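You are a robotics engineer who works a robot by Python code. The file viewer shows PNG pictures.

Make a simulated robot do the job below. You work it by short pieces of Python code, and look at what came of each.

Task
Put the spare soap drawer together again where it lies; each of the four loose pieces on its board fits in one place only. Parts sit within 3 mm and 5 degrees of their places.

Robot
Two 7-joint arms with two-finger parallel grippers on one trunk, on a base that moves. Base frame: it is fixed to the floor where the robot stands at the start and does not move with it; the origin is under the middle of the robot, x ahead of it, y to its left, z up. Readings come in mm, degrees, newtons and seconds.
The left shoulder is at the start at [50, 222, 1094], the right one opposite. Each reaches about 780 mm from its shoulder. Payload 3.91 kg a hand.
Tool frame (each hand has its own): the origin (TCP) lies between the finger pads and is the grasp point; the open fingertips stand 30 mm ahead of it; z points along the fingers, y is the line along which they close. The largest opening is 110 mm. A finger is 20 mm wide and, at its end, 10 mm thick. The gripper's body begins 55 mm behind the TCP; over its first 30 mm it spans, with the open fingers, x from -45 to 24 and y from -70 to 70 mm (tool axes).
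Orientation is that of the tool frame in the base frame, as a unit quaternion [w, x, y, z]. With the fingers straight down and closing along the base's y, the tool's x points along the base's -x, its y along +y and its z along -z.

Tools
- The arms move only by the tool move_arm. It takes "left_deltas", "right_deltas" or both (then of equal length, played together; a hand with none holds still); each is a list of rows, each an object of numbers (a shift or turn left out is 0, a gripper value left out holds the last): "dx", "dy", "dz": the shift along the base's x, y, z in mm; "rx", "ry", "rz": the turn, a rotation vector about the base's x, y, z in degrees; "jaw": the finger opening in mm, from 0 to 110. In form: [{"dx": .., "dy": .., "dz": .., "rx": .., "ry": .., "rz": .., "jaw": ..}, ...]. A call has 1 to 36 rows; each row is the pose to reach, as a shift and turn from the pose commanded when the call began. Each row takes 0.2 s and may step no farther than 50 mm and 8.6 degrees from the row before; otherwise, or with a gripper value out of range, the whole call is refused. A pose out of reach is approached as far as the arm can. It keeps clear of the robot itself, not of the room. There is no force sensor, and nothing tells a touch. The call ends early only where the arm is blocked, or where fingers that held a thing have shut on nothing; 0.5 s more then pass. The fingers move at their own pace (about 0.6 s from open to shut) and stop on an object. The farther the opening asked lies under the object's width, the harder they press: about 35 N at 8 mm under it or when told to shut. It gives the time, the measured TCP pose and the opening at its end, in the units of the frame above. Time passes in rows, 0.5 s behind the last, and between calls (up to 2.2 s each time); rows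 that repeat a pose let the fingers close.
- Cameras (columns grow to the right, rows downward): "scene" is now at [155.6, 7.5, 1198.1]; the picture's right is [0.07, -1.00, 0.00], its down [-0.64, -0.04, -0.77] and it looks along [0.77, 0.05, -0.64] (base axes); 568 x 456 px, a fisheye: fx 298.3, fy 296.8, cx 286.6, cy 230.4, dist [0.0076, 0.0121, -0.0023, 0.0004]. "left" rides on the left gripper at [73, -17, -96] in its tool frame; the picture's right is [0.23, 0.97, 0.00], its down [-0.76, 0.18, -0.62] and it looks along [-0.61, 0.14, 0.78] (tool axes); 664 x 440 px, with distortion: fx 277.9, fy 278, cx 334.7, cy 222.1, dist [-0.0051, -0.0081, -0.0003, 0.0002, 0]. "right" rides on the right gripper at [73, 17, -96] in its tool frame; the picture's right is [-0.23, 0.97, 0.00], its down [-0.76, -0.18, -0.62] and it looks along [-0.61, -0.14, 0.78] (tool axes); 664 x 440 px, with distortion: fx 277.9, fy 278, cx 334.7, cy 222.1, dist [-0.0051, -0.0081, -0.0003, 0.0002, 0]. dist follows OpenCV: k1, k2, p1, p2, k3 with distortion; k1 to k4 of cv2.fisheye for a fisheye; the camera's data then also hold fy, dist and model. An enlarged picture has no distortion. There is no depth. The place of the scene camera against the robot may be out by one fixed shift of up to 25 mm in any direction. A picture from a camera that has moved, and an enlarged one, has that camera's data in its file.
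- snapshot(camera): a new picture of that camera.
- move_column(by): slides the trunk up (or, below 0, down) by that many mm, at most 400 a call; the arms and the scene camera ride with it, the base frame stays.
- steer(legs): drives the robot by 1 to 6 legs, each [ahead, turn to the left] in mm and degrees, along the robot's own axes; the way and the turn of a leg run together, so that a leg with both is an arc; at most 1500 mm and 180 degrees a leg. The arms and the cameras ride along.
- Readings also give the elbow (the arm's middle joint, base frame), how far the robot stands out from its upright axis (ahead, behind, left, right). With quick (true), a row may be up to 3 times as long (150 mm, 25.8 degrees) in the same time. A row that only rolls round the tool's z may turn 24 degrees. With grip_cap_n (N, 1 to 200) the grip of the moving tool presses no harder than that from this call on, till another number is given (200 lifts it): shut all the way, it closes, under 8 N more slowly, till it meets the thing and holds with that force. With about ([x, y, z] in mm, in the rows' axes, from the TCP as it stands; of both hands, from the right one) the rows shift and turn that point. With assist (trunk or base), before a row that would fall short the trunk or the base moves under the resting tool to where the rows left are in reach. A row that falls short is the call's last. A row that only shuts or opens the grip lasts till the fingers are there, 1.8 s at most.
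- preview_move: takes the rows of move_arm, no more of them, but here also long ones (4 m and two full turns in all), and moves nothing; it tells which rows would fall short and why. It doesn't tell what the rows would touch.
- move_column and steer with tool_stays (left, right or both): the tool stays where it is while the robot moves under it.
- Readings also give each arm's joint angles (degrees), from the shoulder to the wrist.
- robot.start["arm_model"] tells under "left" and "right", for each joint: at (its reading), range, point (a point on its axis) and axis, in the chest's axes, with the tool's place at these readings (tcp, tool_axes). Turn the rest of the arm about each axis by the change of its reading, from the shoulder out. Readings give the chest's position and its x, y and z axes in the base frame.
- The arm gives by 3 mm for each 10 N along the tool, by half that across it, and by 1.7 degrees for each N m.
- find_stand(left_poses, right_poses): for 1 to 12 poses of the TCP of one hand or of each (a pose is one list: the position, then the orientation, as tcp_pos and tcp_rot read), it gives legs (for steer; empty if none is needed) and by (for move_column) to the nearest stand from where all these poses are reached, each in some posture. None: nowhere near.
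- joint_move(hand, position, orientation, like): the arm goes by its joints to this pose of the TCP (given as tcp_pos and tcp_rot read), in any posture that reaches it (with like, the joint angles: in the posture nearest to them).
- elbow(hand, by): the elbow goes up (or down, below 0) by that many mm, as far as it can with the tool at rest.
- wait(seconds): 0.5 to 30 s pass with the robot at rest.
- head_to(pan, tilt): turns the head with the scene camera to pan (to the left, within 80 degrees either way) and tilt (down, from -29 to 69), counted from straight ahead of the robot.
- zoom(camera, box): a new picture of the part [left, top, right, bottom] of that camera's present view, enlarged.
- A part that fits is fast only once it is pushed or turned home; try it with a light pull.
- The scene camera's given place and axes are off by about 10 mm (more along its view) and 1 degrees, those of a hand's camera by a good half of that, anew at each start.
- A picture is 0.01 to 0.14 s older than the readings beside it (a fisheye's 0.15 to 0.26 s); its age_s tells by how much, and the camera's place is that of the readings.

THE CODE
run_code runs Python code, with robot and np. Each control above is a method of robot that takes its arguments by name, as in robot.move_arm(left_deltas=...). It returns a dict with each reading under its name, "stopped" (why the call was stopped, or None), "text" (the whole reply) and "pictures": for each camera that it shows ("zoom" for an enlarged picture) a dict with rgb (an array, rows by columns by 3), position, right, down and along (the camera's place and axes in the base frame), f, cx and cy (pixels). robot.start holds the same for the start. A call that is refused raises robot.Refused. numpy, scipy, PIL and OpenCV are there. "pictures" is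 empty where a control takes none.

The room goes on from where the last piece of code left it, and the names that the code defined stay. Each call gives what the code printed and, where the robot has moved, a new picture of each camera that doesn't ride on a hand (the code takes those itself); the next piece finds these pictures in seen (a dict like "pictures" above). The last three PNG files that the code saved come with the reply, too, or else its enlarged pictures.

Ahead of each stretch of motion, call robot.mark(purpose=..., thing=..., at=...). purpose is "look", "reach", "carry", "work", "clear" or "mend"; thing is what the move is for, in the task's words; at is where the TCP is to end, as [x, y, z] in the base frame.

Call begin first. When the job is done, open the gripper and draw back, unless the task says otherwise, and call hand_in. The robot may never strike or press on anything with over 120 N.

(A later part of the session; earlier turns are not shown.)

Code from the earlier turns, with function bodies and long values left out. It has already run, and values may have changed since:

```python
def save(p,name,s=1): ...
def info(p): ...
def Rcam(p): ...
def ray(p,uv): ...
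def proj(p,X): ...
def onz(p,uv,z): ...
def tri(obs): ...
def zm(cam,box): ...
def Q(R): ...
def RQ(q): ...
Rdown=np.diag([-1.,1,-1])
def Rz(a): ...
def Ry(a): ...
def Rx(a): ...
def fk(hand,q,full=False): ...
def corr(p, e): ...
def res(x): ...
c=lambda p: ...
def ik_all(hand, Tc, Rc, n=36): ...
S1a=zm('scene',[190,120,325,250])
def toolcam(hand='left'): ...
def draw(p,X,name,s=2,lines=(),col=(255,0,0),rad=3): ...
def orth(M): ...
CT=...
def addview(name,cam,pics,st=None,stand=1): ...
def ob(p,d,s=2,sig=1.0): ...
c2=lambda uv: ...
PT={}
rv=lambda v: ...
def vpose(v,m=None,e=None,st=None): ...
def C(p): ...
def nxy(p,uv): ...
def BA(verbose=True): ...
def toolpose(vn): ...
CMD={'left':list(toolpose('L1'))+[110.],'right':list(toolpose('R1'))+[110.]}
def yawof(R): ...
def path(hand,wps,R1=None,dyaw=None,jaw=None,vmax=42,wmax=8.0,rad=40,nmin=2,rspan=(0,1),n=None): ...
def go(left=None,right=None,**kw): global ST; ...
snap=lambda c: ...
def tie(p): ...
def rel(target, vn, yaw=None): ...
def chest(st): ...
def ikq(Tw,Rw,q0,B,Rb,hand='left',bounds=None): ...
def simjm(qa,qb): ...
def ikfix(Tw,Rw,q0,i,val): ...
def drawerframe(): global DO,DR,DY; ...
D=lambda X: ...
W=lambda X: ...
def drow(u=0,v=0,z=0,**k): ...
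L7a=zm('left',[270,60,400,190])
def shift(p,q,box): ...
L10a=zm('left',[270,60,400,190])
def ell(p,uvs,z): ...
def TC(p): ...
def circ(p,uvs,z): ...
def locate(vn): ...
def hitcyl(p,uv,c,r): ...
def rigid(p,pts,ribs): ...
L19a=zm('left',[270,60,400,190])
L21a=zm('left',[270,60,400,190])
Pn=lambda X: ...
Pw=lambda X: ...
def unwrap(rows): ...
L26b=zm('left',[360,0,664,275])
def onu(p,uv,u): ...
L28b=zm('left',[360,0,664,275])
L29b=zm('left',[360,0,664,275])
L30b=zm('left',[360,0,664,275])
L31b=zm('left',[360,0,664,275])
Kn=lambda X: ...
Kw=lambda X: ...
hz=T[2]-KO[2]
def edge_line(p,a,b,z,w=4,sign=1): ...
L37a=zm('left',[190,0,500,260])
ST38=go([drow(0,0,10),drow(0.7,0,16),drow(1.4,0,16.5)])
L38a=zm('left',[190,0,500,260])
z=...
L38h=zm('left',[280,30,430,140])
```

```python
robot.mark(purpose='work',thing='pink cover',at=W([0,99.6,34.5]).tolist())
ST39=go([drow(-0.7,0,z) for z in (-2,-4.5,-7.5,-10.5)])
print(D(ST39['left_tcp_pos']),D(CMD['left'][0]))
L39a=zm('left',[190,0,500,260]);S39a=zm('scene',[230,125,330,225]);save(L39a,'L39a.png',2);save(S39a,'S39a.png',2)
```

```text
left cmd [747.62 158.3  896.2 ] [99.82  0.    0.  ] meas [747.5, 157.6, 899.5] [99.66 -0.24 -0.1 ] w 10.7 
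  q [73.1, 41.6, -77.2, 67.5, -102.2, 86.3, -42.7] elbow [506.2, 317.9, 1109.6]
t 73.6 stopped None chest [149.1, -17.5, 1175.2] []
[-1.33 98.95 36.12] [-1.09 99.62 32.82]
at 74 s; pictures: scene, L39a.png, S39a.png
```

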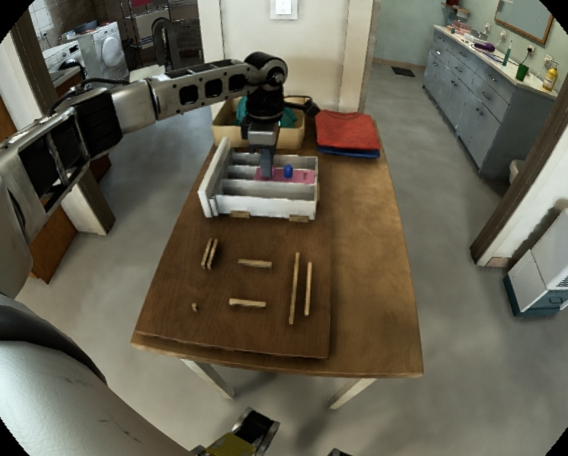

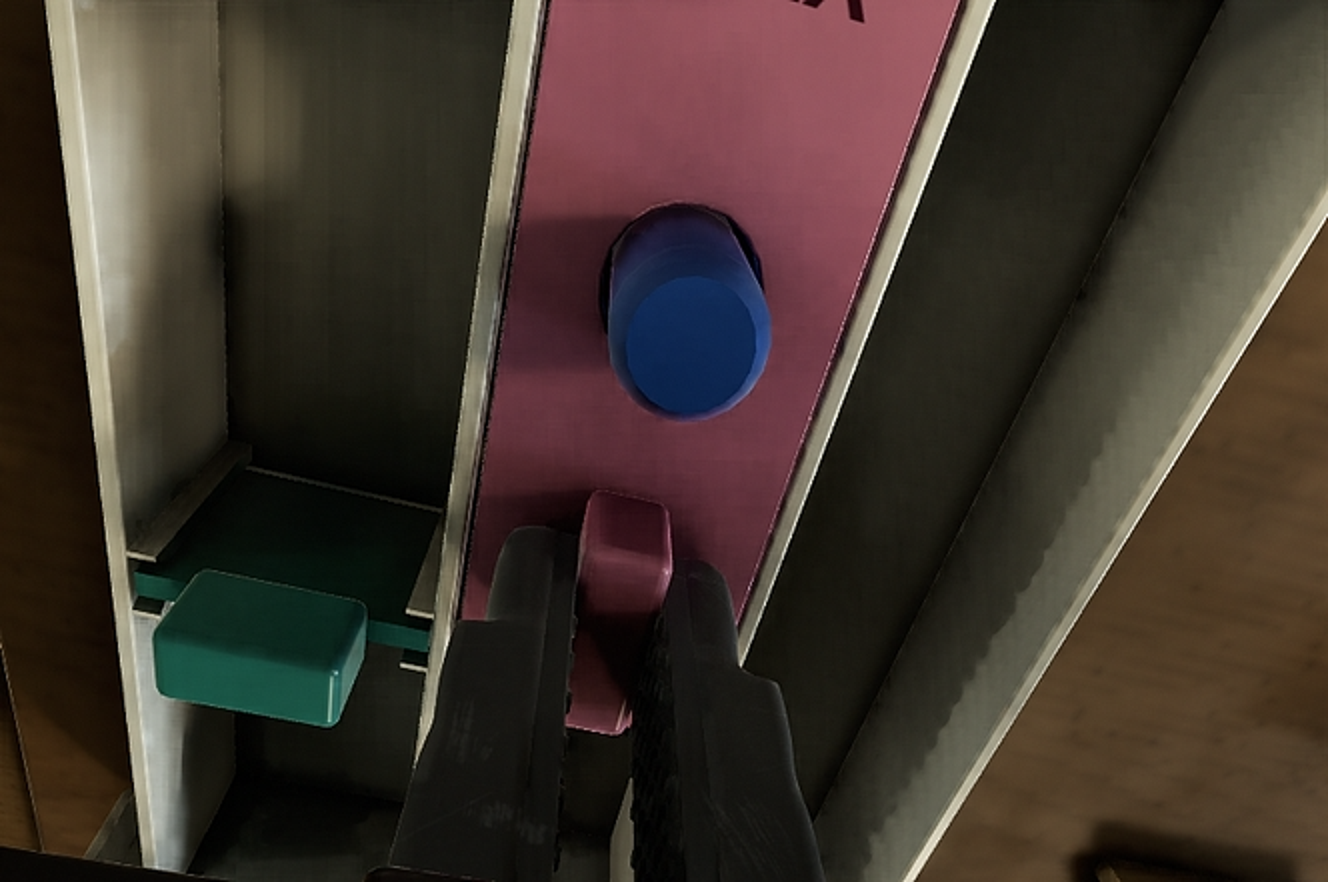

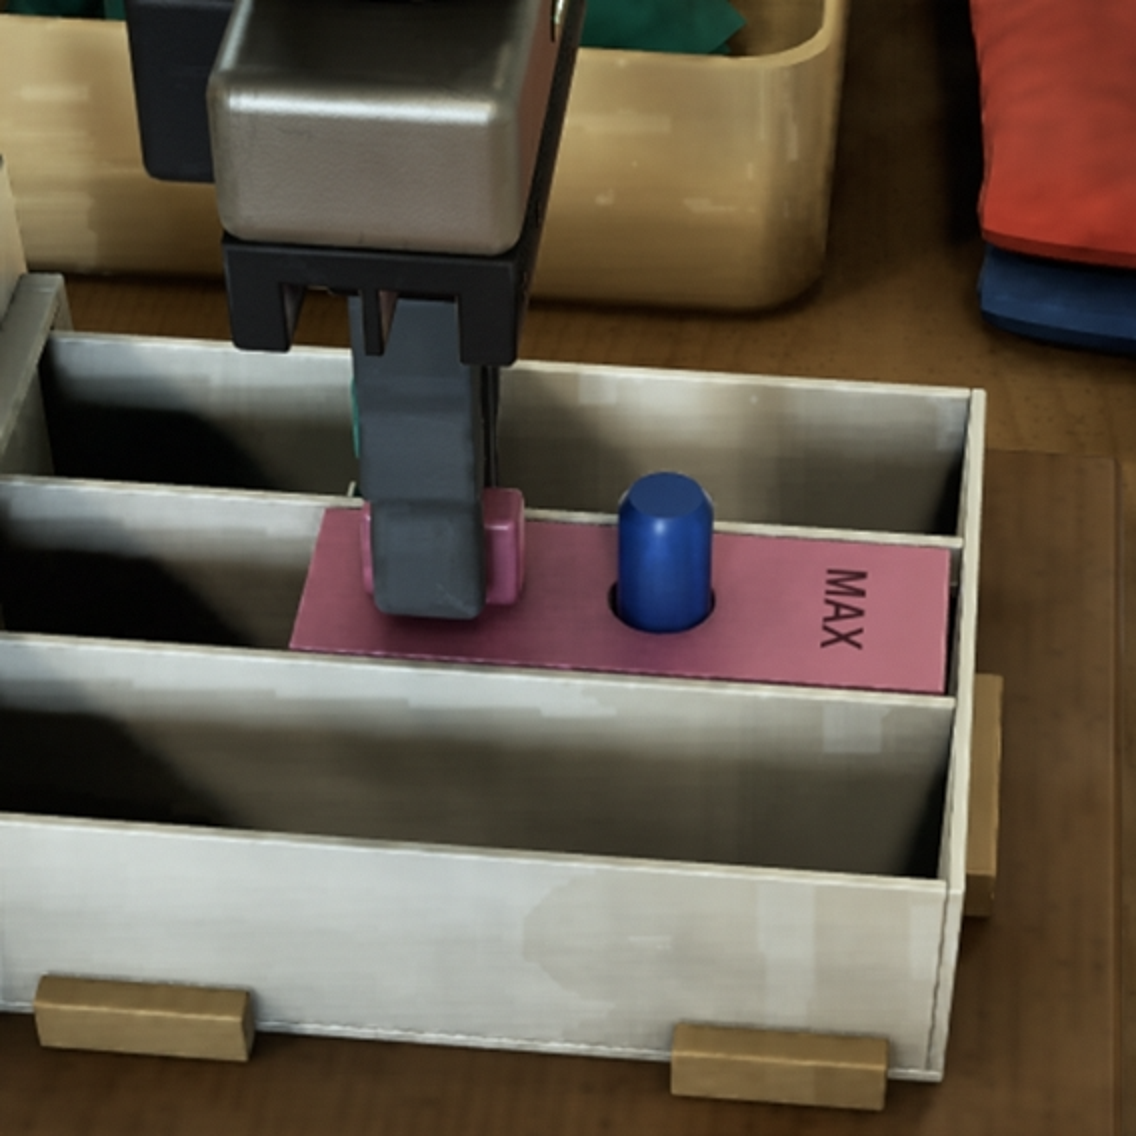

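```python
ST40=go([drow(0.5,0,-4),drow(0.5,0,-7.5)])
print(D(ST40['left_tcp_pos']),D(CMD['left'][0]))
L40a=zm('left',[190,0,500,260]);S40a=zm('scene',[230,125,330,225]);R40a=zm('right',[320,70,430,160])
print('press: cap',shift(L39a,L40a,(305,135,385,212)),'ribs',shift(L39a,L40a,(55,265,100,315)))
ST41=go([dict(dz=8.),dict(dz=12.7)])
print(D(ST41['left_tcp_pos']),D(CMD['left'][0]))
L41a=zm('left',[190,0,500,260]);S41a=zm('scene',[230,125,330,225]);R41a=zm('right',[320,70,430,160])
print('pull: cap',shift(L40a,L41a,(305,135,385,212)),'ribs',shift(L40a,L41a,(55,265,100,315)))
print('right: block',shift(R40a,R41a,(50,70,140,155)),'drawer',shift(R40a,R41a,(130,170,170,210)),'cover',shift(R40a,R41a,(190,275,220,335)))
save(S41a,'S41a.png',2)
```

```text
left cmd [748.12 158.38 888.7 ] [99.82  0.    0.  ] meas [747.6, 157.5, 899.3] [99.66 -0.22 -0.26] w 10.7 
  q [73.0, 41.5, -77.2, 67.2, -102.3, 86.2, -42.9] elbow [507.6, 314.9, 1109.9]
t 74.3 stopped None chest [147.5, -16.4, 1175.8] []
[-1.25 98.84 35.92] [-0.59 99.62 25.32]
press: cap (0.26, 0.71, 0.97) ribs (0.31, 0.3, 0.97)
left cmd [748.12 158.38 901.4 ] [99.82  0.    0.  ] meas [747.1, 158.3, 900.5] [99.66 -0.24 -0.1 ] w 10.7 
  q [73.4, 41.7, -77.2, 67.9, -102.2, 87.0, -42.5] elbow [510.2, 317.5, 1110.9]
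t 75.1 stopped None chest [149.6, -15.8, 1174.8] []
[-1.61 99.71 37.12] [-0.59 99.62 38.02]
pull: cap (-2.71, -3.51, 0.86) ribs (1.96, -3.97, 0.98)
right: block (1.48, -1.52, 0.99) drawer (1.42, -2.11, 0.99) cover (5.82, -1.42, 0.92)
at 75 s; pictures: scene, S41a.png
```

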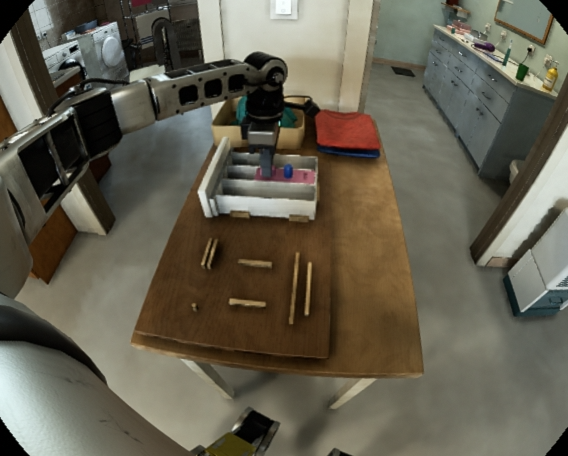

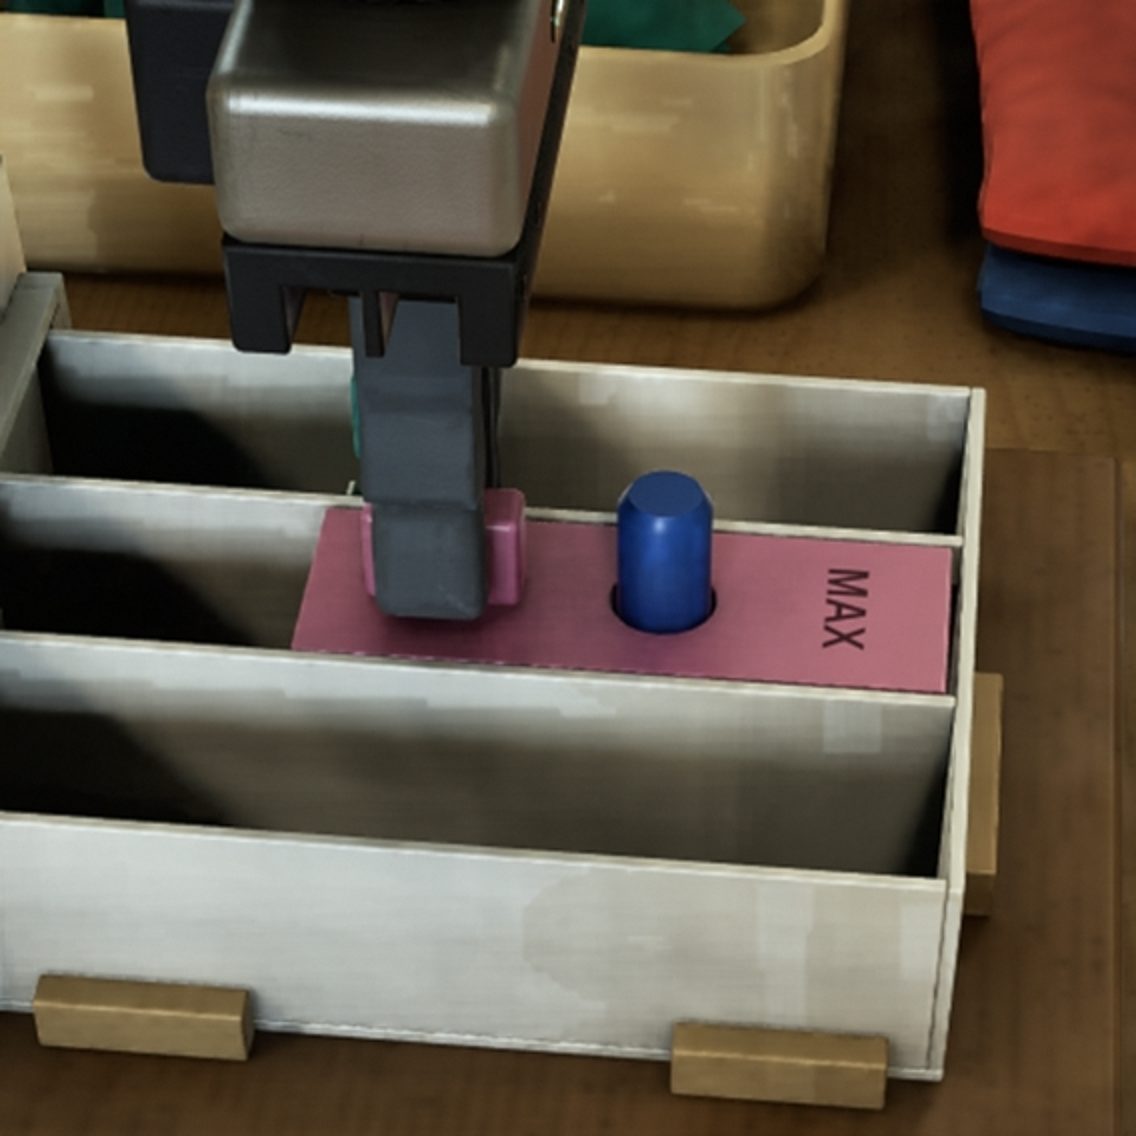

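```python
robot.mark(purpose='clear',thing='pink cover',at=[718,178,1040])
ST42=go([drow(0.4,0.3,-4),drow(0.4,0.3,-6),drow(0.4,0.3,-6,jaw=28.),drow(0.4,0.3,6),drow(0.4,0.3,28),dict(dx=-4,dy=3,dz=60,jaw=40),dict(dx=-16,dy=11,dz=98,jaw=60),dict(dx=-27,dy=18,dz=128),dict(dx=-30,dy=20,dz=139)])
L42=snap('left');S42a=zm('scene',[190,120,325,250]);R42a=zm('right',[310,30,450,170]);L42a=zm('left',[190,0,520,260])
save(S42a,'S42a.png',2);save(R42a,'R42a.png',2);save(L42a,'L42a.png',2)
```

```text
left cmd [ 718.12  178.38 1040.4 ] [99.82  0.    0.  ] meas [719.2, 177.3, 1042.9] [99.66 -0.16 -0.01] w 59.8 
  q [85.6, 49.3, -72.0, 79.9, -95.6, 103.9, -38.1] elbow [495.8, 351.0, 1165.3]
t 77.5 stopped None chest [149.5, -15.7, 1174.9] []
at 77 s; pictures: scene, S42a.png, R42a.png, L42a.png
```

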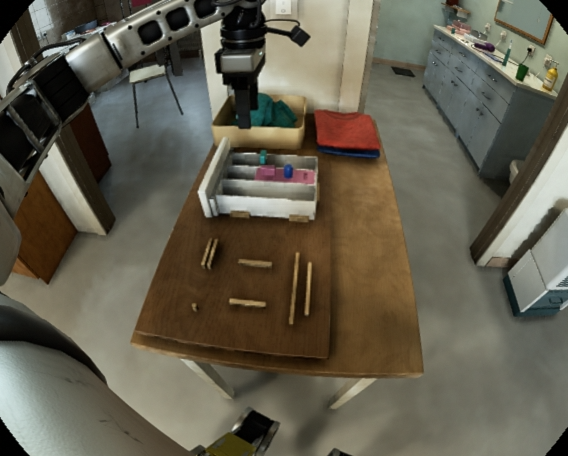

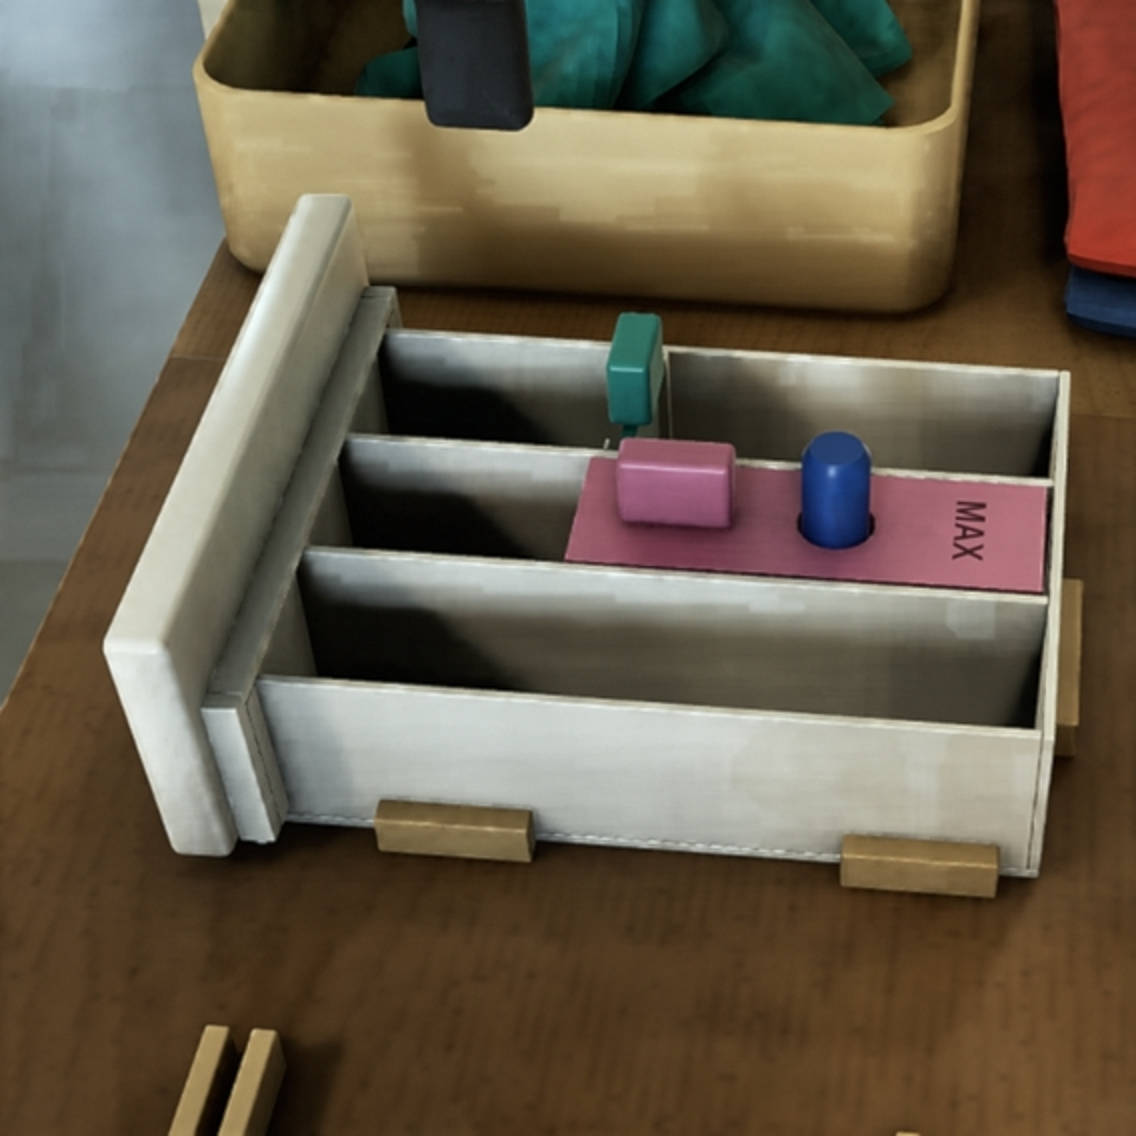

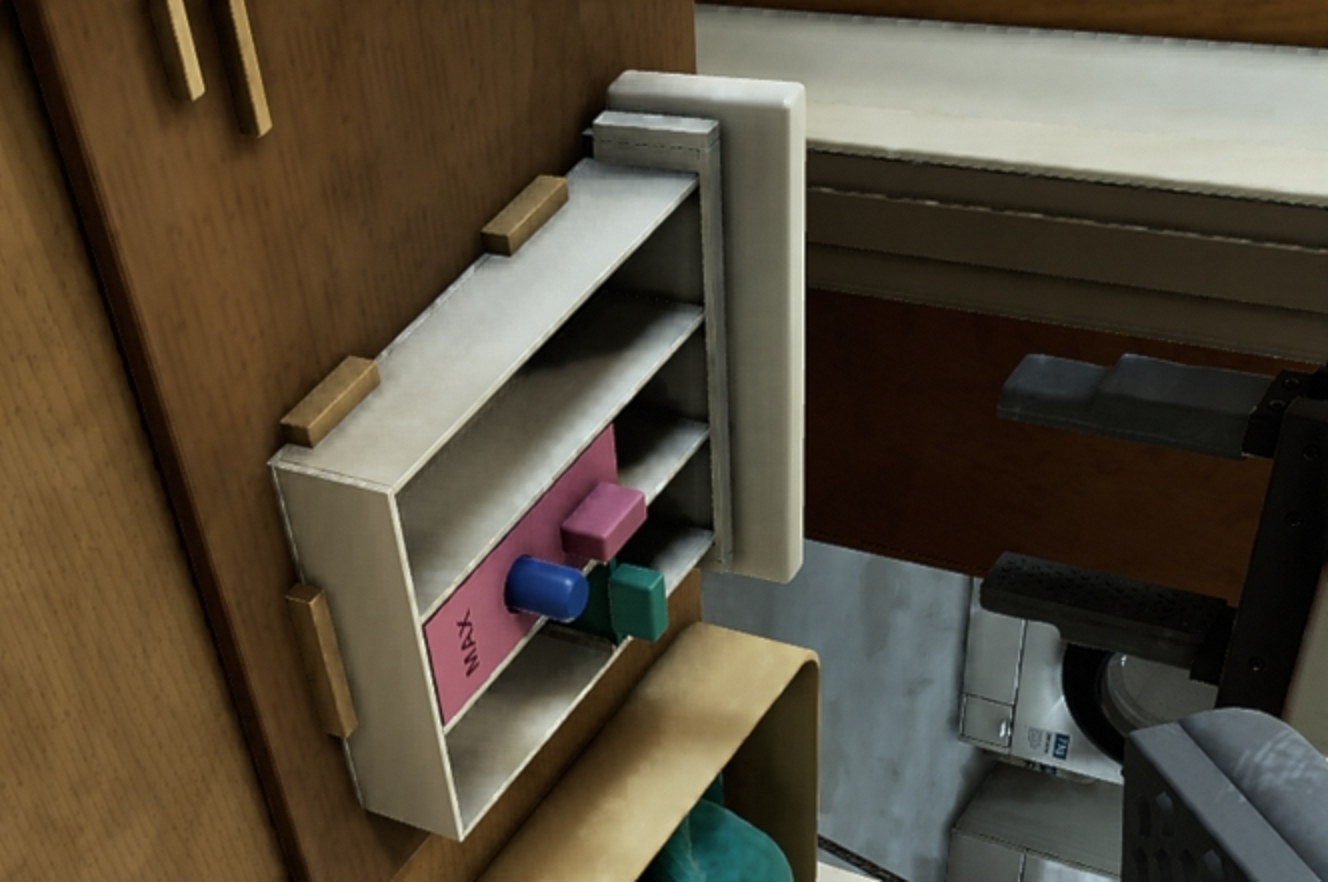

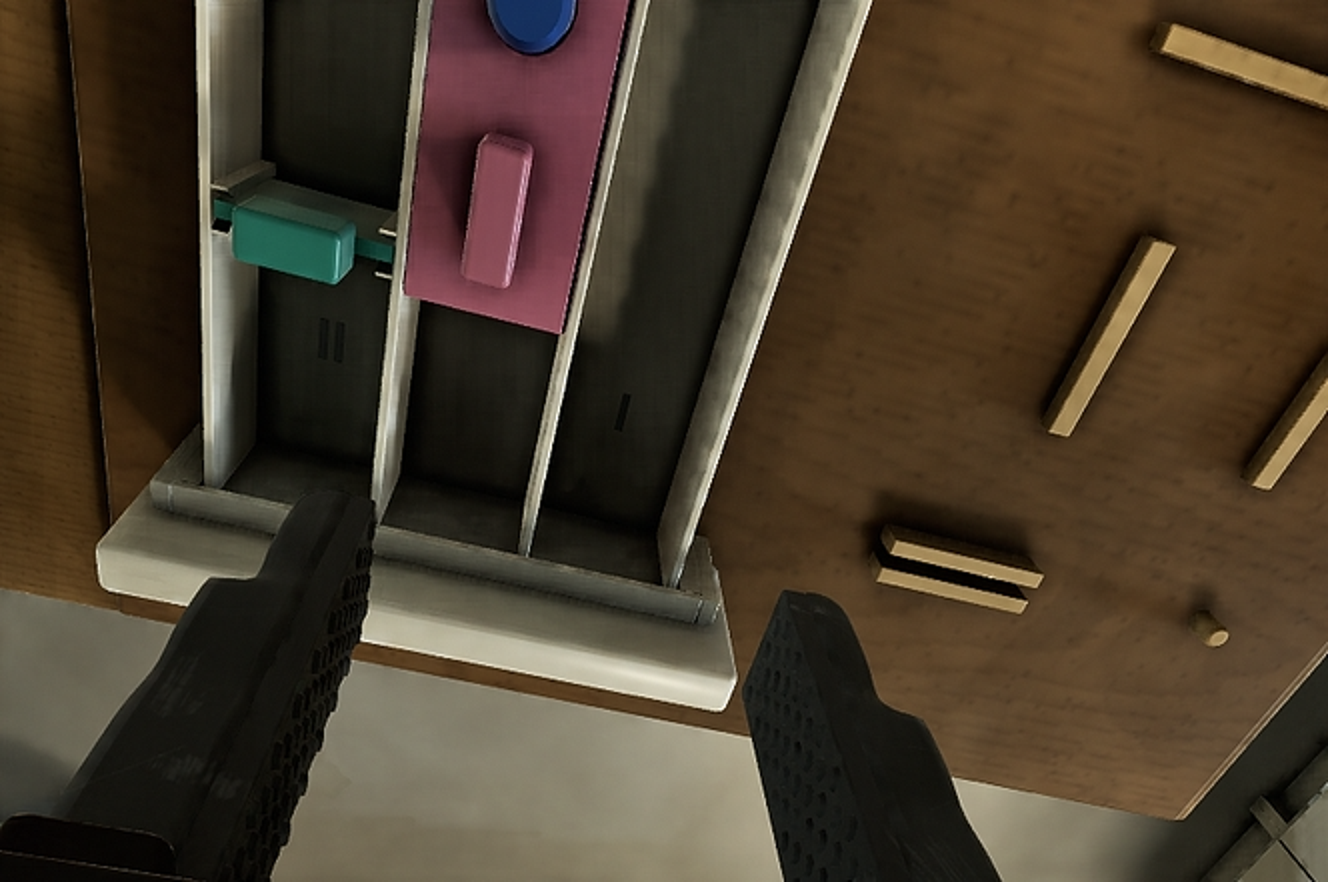

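```python
addview('S42','scene',[S42a]);addview('R42','right',[R42a],ST42)
ob(S42a,dict(dNR=(1054,733),dFR=(1070,372),w2R=(1047,599),w3R=(1053,481),b1bL=(379,852),b1bR=(531,863),b2bL=(842,887),b2bR=(996,897),ribNL=(607,440)))
ob(R42a,dict(dNR=(387,494),dFR=(458,842),w2R=(422,620),w3R=(444,731),b1bL=(539,174),b1bR=(480,233),b2bL=(349,354),b2bR=(280,423),r1FL=(271,127),r1FR=(259,137),r2FL=(204,92),r2FR=(192,101)))
locate('S42');locate('R42')
for k,(a_,b_) in dict(cap_top=((837,448),(580,597)),coverNL=((565,561),(612,424)),coverNR=((1043,592),(426,624)),coverFR=((1049,487),(444,725)),panel_near=((237,711),(712,135)),panel_far=((396,288),(723,572)),panel_near_foot=((274,842),(592,124)),knob_top=((634,341),(659,602))).items():
    x=tri([(C(S42a),c2(a_)),(C(R42a),c2(b_))]);print(k,D(x[0]),x[1])
for nm,p in (('26',L26b),('28',L28b),('29',L29b),('30',L30b),('31',L31b)): print(nm,yawof(orth(Rcam(p))@CT['left'][1].T))
print('cover in hand 39->40',shift(L39a,L40a,(385,0,445,20)),shift(L39a,L40a,(288,238,342,295)))
print('drawer vs blocks since start',[shift(S1a,S42a,bx) for bx in ((410,412,450,452),(245,398,275,438),(500,420,530,446),(505,350,532,385),(505,172,545,205))])
save(np.vstack([np.hstack([q['rgb'][200:340,270:410] for q in (L7a,L10a,L19a,L21a)]),np.hstack([q['rgb'][80:220,270:410] for q in (L38a,L39a,L40a,L41a)])]),'x.png',2.6)
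```

```text
S42 e [-0.11 -0.   -1.39  0.06 -0.09  0.02] res {'dNR': [-0.2, 1.7], 'dFR': [-0.3, -0.6], 'w2R': [-0.5, -0.1], 'w3R': [-0.2, 0.4], 'b1bL': [0.4, -0.1], 'b1bR': [0.7, -0.3], 'b2bL': [0.2, -0.0], 'b2bR': [0.2, 0.5], 'ribNL': [-0.3, -1.1]}
R42 e [-0.15 -0.01  0.03 -0.01 -0.02  0.04] res {'dNR': [0.9, -0.5], 'dFR': [1.5, -0.2], 'w2R': [0.1, 0.1], 'w3R': [0.3, 0.6], 'b1bL': [0.0, 0.1], 'b1bR': [-0.3, -0.7], 'b2bL': [-0.3, 0.6], 'b2bR': [-0.4, -0.7], 'r1FL': [-0.4, 0.4], 'r1FR': [0.2, -0.0], 'r2FL': [-0.4, -0.1], 'r2FR': [-0.2, 0.2]}
cap_top [-0.81 56.09 25.45] [0.3, 0.3]
coverNL [-21.17 124.58  -0.38] [0.5, 0.5]
coverNR [-22.09   0.97   0.6 ] [0.1, 0.1]
coverFR [21.59  0.8  -0.21] [0.2, 0.2]
panel_near [-91.13 191.45   6.37] [1.1, 1.1]
panel_far [ 87.14 191.84   4.79] [0.1, 0.1]
panel_near_foot [-90.18 190.9  -41.3 ] [0.2, 0.2]
knob_top [ 44.76 115.28  20.85] [0.5, 0.5]
26 [-170.65   -0.03    0.07]
28 [-170.74   -0.29    0.3 ]
29 [-170.69   -0.04   -0.05]
30 [-170.53   -0.17    0.07]
31 [-170.64   -0.16    0.  ]
cover in hand 39->40 (0, 0, 0.9969081878662109) (0.0, 0.04, 0.99)
drawer vs blocks since start [(2.83, -0.27, 0.98), (2.45, -0.77, 0.99), (3.56, 0.08, 0.97), (3.88, 0.21, 0.98), (3.69, -0.17, 0.98)]
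at 77 s; pictures: x.png
```

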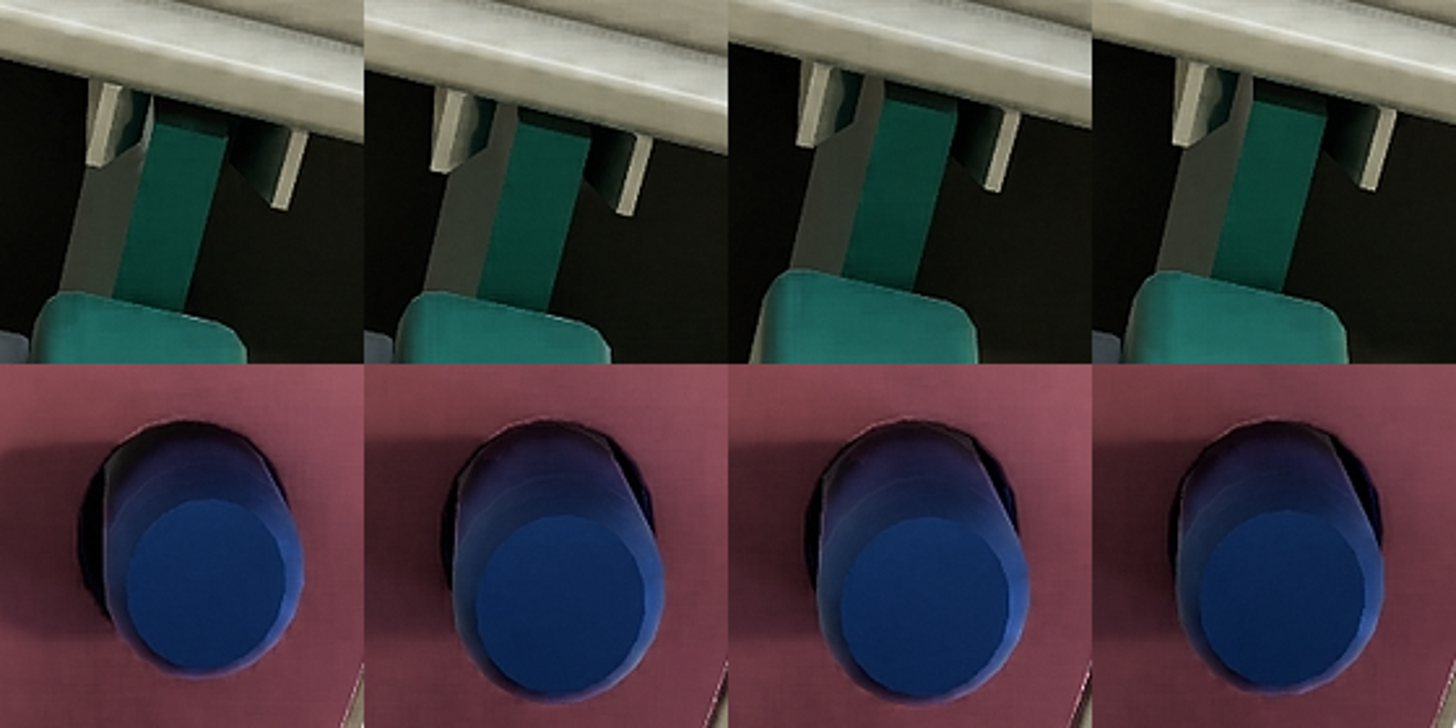

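```python
g=W([-0.8,209.0,35.5])
rows=path('left',[W([-0.8,209,88]),g],dyaw=DY+180-99.82,R1=Rz(DY+180)@Rdown,jaw=36,rad=14,wmax=8.5,vmax=30,rspan=(0,0.72))
pv=robot.preview_move(left_deltas=rows)['text'];print(len(rows),pv);print(np.c_[D(np.array([[r_['dx'],r_['dy'],r_['dz']-30] for r_ in rows])+CMD['left'][0]),[r_['rz'] for r_ in rows]])
R42n=zm('right',[350,42,420,88]);S42n=zm('scene',[195,180,245,230])
robot.mark(purpose='reach',thing='front panel',at=g.tolist())
ST43=go(rows)
L43b=zm('left',[360,0,664,275]);L43a=zm('left',[240,130,440,290]);save(L43b,'L43b.png',2)
print(D(ST43['left_tcp_pos']),'drawer vs earlier grip',shift(L28b,L43b,(275,335,335,385)),shift(L28b,L43b,(330,245,395,295)))
```

```text
17 every row is in reach
[[-26.35 126.21 144.94   2.07]
 [-24.51 132.17 138.67   8.29]
 [-22.05 140.12 130.33  16.57]
 [-19.6  148.07 121.98  24.86]
 [-17.15 156.02 113.63  33.15]
 [-14.69 163.97 105.29  41.44]
 [-12.24 171.92  96.94  49.72]
 [ -9.79 179.87  88.59  58.01]
 [ -7.34 187.82  80.24  66.3 ]
 [ -4.88 195.77  71.9   74.58]
 [ -2.55 203.34  63.2   82.87]
 [ -1.11 208.01  52.56  89.5 ]
 [ -0.8  209.    40.86  89.5 ]
 [ -0.8  209.    29.07  89.5 ]
 [ -0.8  209.    17.29  89.5 ]
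 [ -0.8  209.     8.45  89.5 ]
 [ -0.8  209.     5.5   89.5 ]]
left cmd [730.2  266.28 898.88] [-170.68    0.      0.  ] meas [730.9, 265.6, 898.6] [-170.94   -0.01    0.11] w 35.7 
  q [68.2, 55.7, -71.7, 71.8, -101.3, 86.4, 36.3] elbow [467.3, 379.4, 1109.2]
t 81.4 stopped None chest [149.4, -15.7, 1174.9] []
[ -0.22 208.21  35.22] drawer vs earlier grip (-25, -5, 0.7925286293029785) (1.7, -0.6, 0.74)
at 81 s; pictures: scene, L43b.png
```

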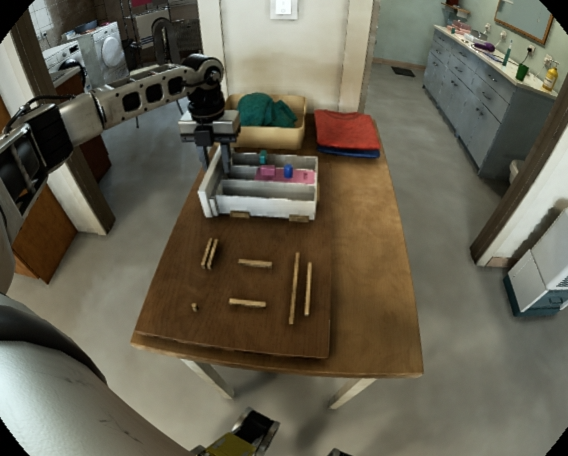

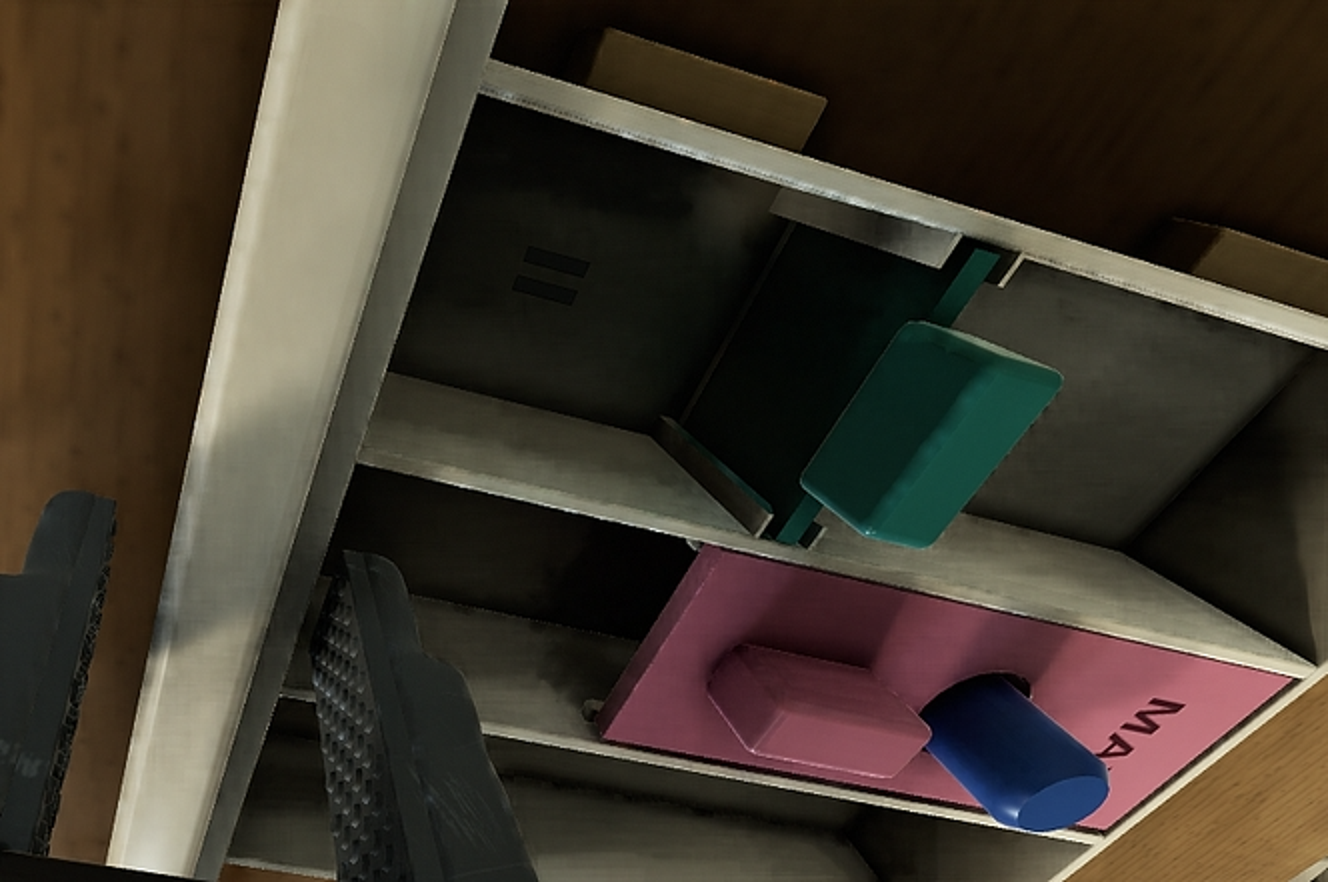

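```python
robot.mark(purpose='work',thing='front panel',at=g.tolist())
ST44=go([dict(jaw=0.)]+[drow(-0.3,-0.2,z,rz=0.1) for z in (6,22,40,47,45,39,32,25)])
print(D(ST44['left_tcp_pos']),D(CMD['left'][0]))
R44a=zm('right',[340,25,480,150]);L44b=zm('left',[360,0,664,275])
if ST44['left_tcp_pos'][2]-CMD['left'][0][2]<3 and not ST44['stopped']:
    ST45=go([dict(dz=z) for z in (-8.,-18.,-25.,-30.,-34.)])
    print(D(ST45['left_tcp_pos']),D(CMD['left'][0]))
R45a=zm('right',[340,25,480,150]);L45b=zm('left',[360,0,664,275]);R45n=zm('right',[350,42,420,88]);save(R45a,'R45a.png',2)
```

```text
left cmd [729.93 266.03 923.88] [-170.58    0.      0.  ] meas [732.0, 265.6, 924.7] [-170.94   -0.12    0.11] w 15.3 
  q [72.4, 56.7, -73.5, 73.2, -99.5, 88.8, 36.9] elbow [465.3, 384.3, 1125.5]
t 83.8 stopped None chest [149.8, -16.3, 1173.9] []
[  0.87 208.04  61.32] [ -1.1 208.8  60.5]
left cmd [729.93 266.03 889.88] [-170.58    0.      0.  ] meas [729.7, 267.6, 899.5] [-170.83   -0.16    0.56] w 15.3 
  q [69.5, 56.0, -73.8, 71.3, -99.8, 85.4, 36.0] elbow [466.1, 381.6, 1120.0]
t 85.0 stopped None chest [146.6, -17.0, 1173.8] []
[ -1.08 210.38  36.12] [ -1.1 208.8  26.5]
at 85 s; pictures: scene, R45a.png
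```

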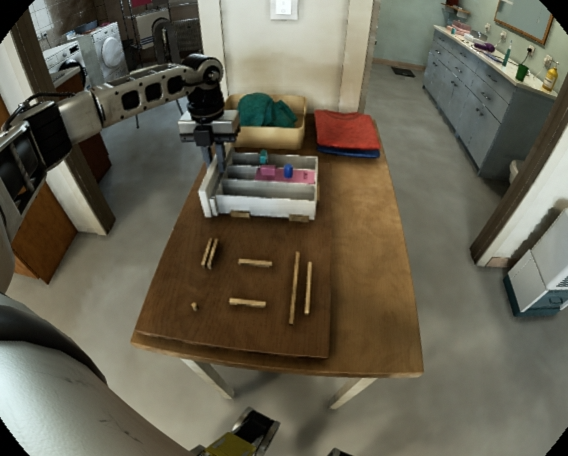

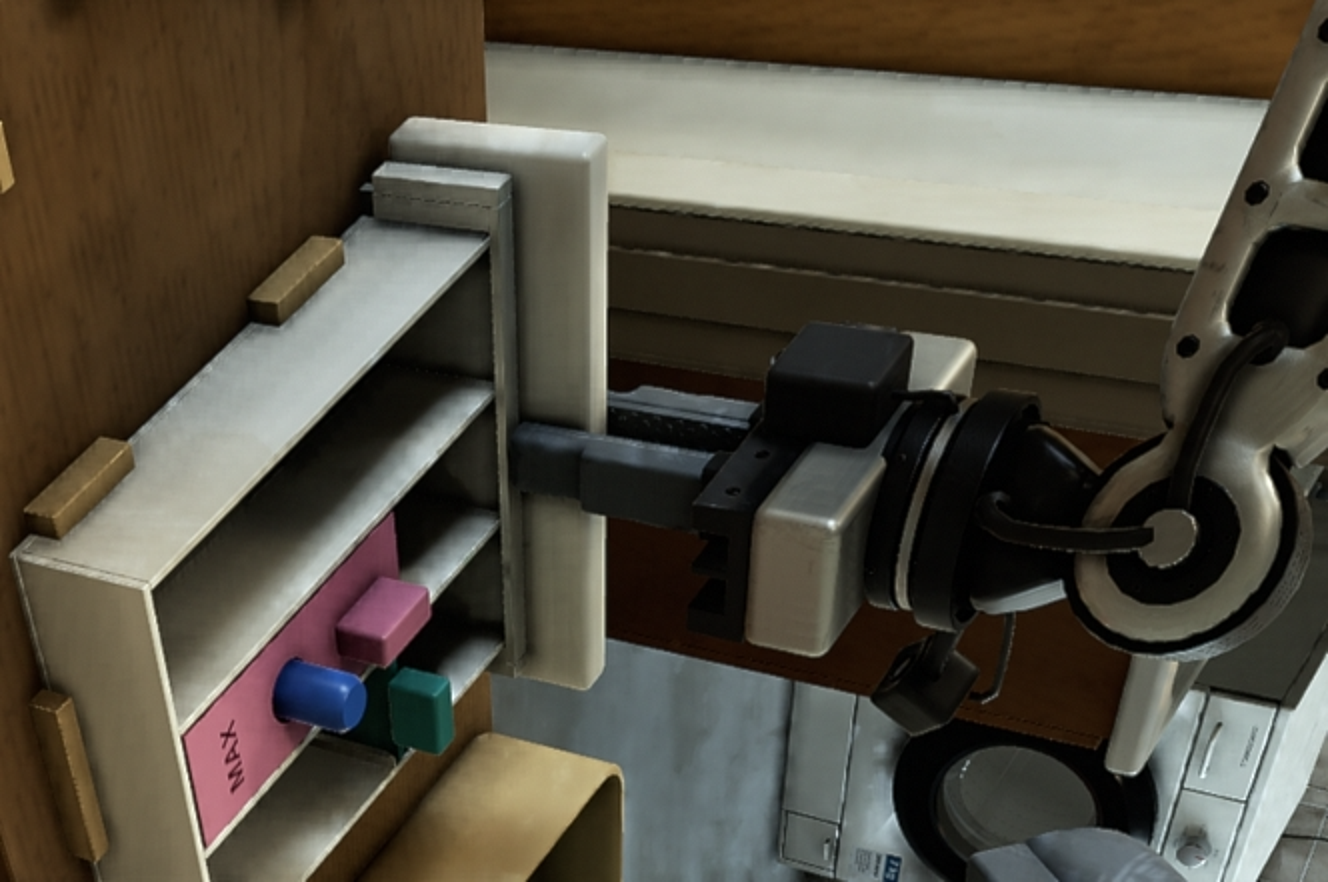

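```python
S45n=zm('scene',[195,180,245,230])
robot.mark(purpose='clear',thing='front panel',at=W([0,208.7,72]).tolist())
ST46=go([dict(dz=4.),dict(dz=7.),dict(dz=7.,jaw=38.),dict(dz=18.),dict(dz=37.),dict(dz=47.)])
R46n=zm('right',[350,42,420,88]);S46n=zm('scene',[195,180,245,230])
for nm,q in (('before regrip',S42n),('released',S46n)):
    print(nm,'top',shift(S45n,q,(26,100,120,170)),'foot',shift(S45n,q,(100,380,200,440)),'block',shift(S45n,q,(350,290,400,350)))
save(np.hstack([q['rgb'][60:480,:420] for q in (S42n,S45n,S46n)]),'x.png',1.3)
save(np.hstack([q['rgb'][20:,130:430] for q in (R42n,R45n,R46n)]),'y.png',1.8)
```

```text
left cmd [729.93 266.03 936.88] [-170.58    0.      0.  ] meas [729.8, 266.8, 937.0] [-170.71   -0.11   -0.01] w 37.9 
  q [73.2, 57.3, -72.6, 74.2, -99.4, 90.7, 37.5] elbow [465.1, 387.3, 1129.6]
t 86.8 stopped None chest [150.8, -16.5, 1173.1] []
before regrip top (-0.8, 1.14, 0.97) foot (-0.69, 1.9, 0.97) block (-0.56, 1.61, 0.99)
released top (-2.03, -1.23, 0.97) foot (-1.73, -0.44, 0.97) block (-1.18, -0.82, 0.99)
at 87 s; pictures: scene, x.png, y.png
```

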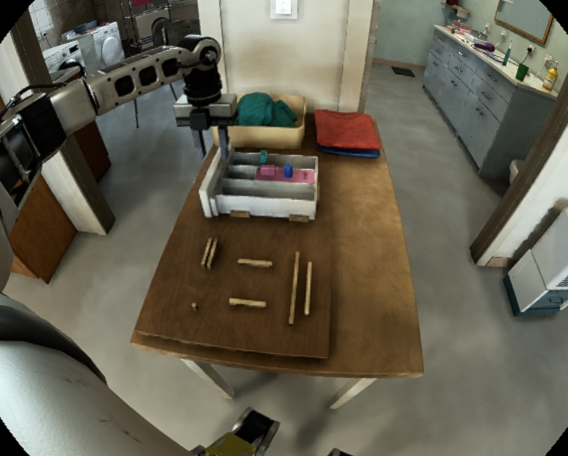

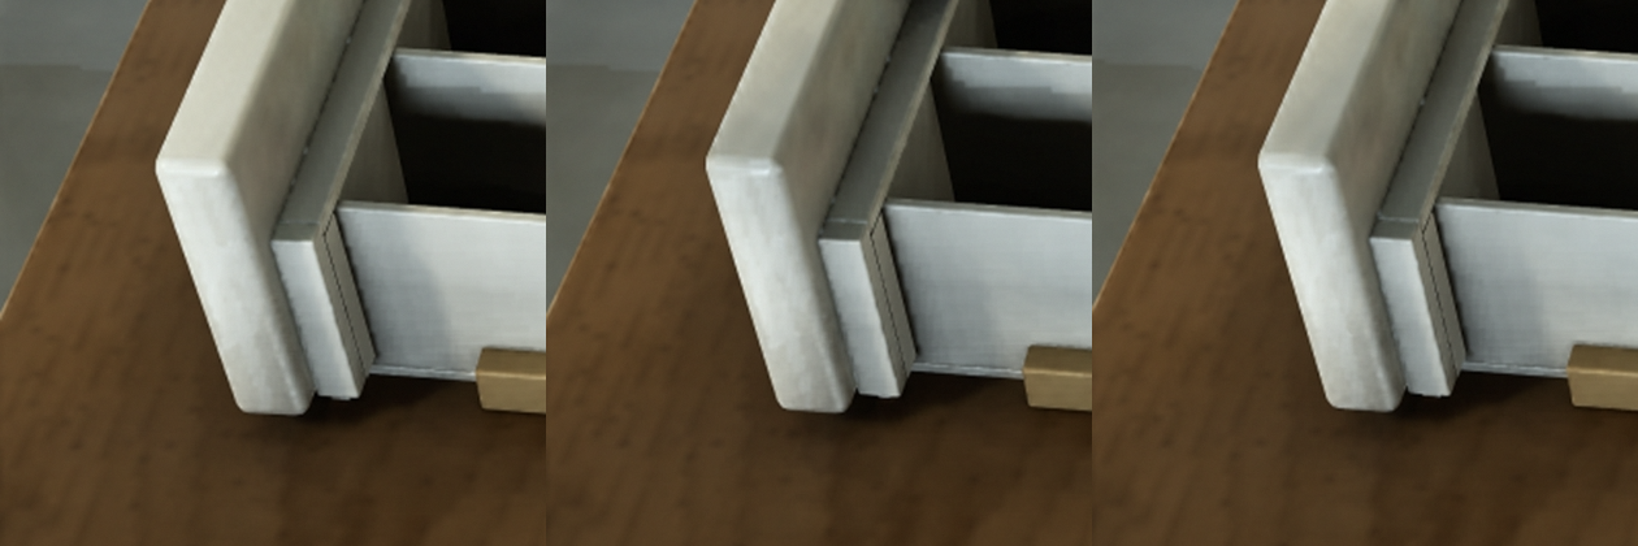

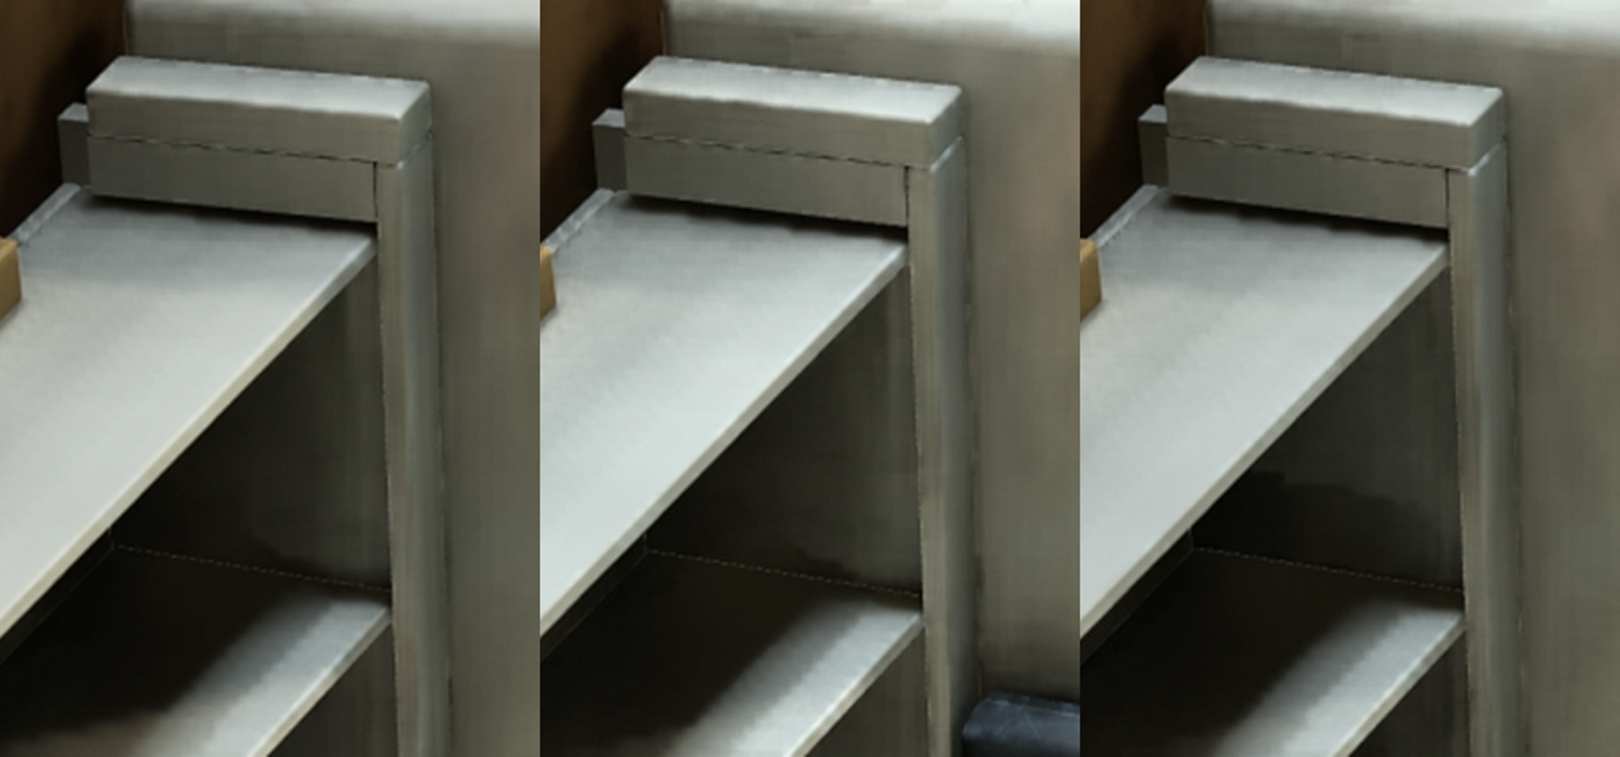

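```python
for nm,q in (('before regrip',S42n),('released',S46n)):
    print(nm,'top',shift(S45n,q,(112,165,200,215)),'foot',shift(S45n,q,(170,340,240,385)),'block',shift(S45n,q,(360,320,420,380)),'board edge',shift(S45n,q,(26,100,110,170)))
print('px per mm',S45n['f']/np.linalg.norm(PT['wbL']-S45n['position']))
S46a=zm('scene',[190,120,325,250]);print('far top',shift(S42a,S46a,(135,90,185,130)),'far channel',shift(S42a,S46a,(175,138,205,160)),'near top',shift(S42a,S46a,(45,300,95,345)),'drawer',shift(S42a,S46a,(505,172,545,205)),shift(S42a,S46a,(505,350,532,385)))
save(np.hstack([q['rgb'][300:400,160:300] for q in (S42n,S45n,S46n)]),'x.png',4)
```

```text
before regrip top (-3.08, 1.37, 0.96) foot (3.47, 1.64, 0.99) block (-0.63, 1.67, 0.99) board edge (0.1, -0.58, 0.96)
released top (4.77, -1.36, 0.99) foot (3.02, -0.98, 1.0) block (-1.52, -0.78, 0.99) board edge (-2.03, -1.23, 0.97)
px per mm 3.392298194671697
far top (-9, 25, 0.5892439484596252) far channel (2.95, -0.86, 0.97) near top (4.07, -1.24, 0.97) drawer (0.16, -1.2, 0.97) (0.03, -1.24, 1.0)
at 87 s; pictures: x.png
```

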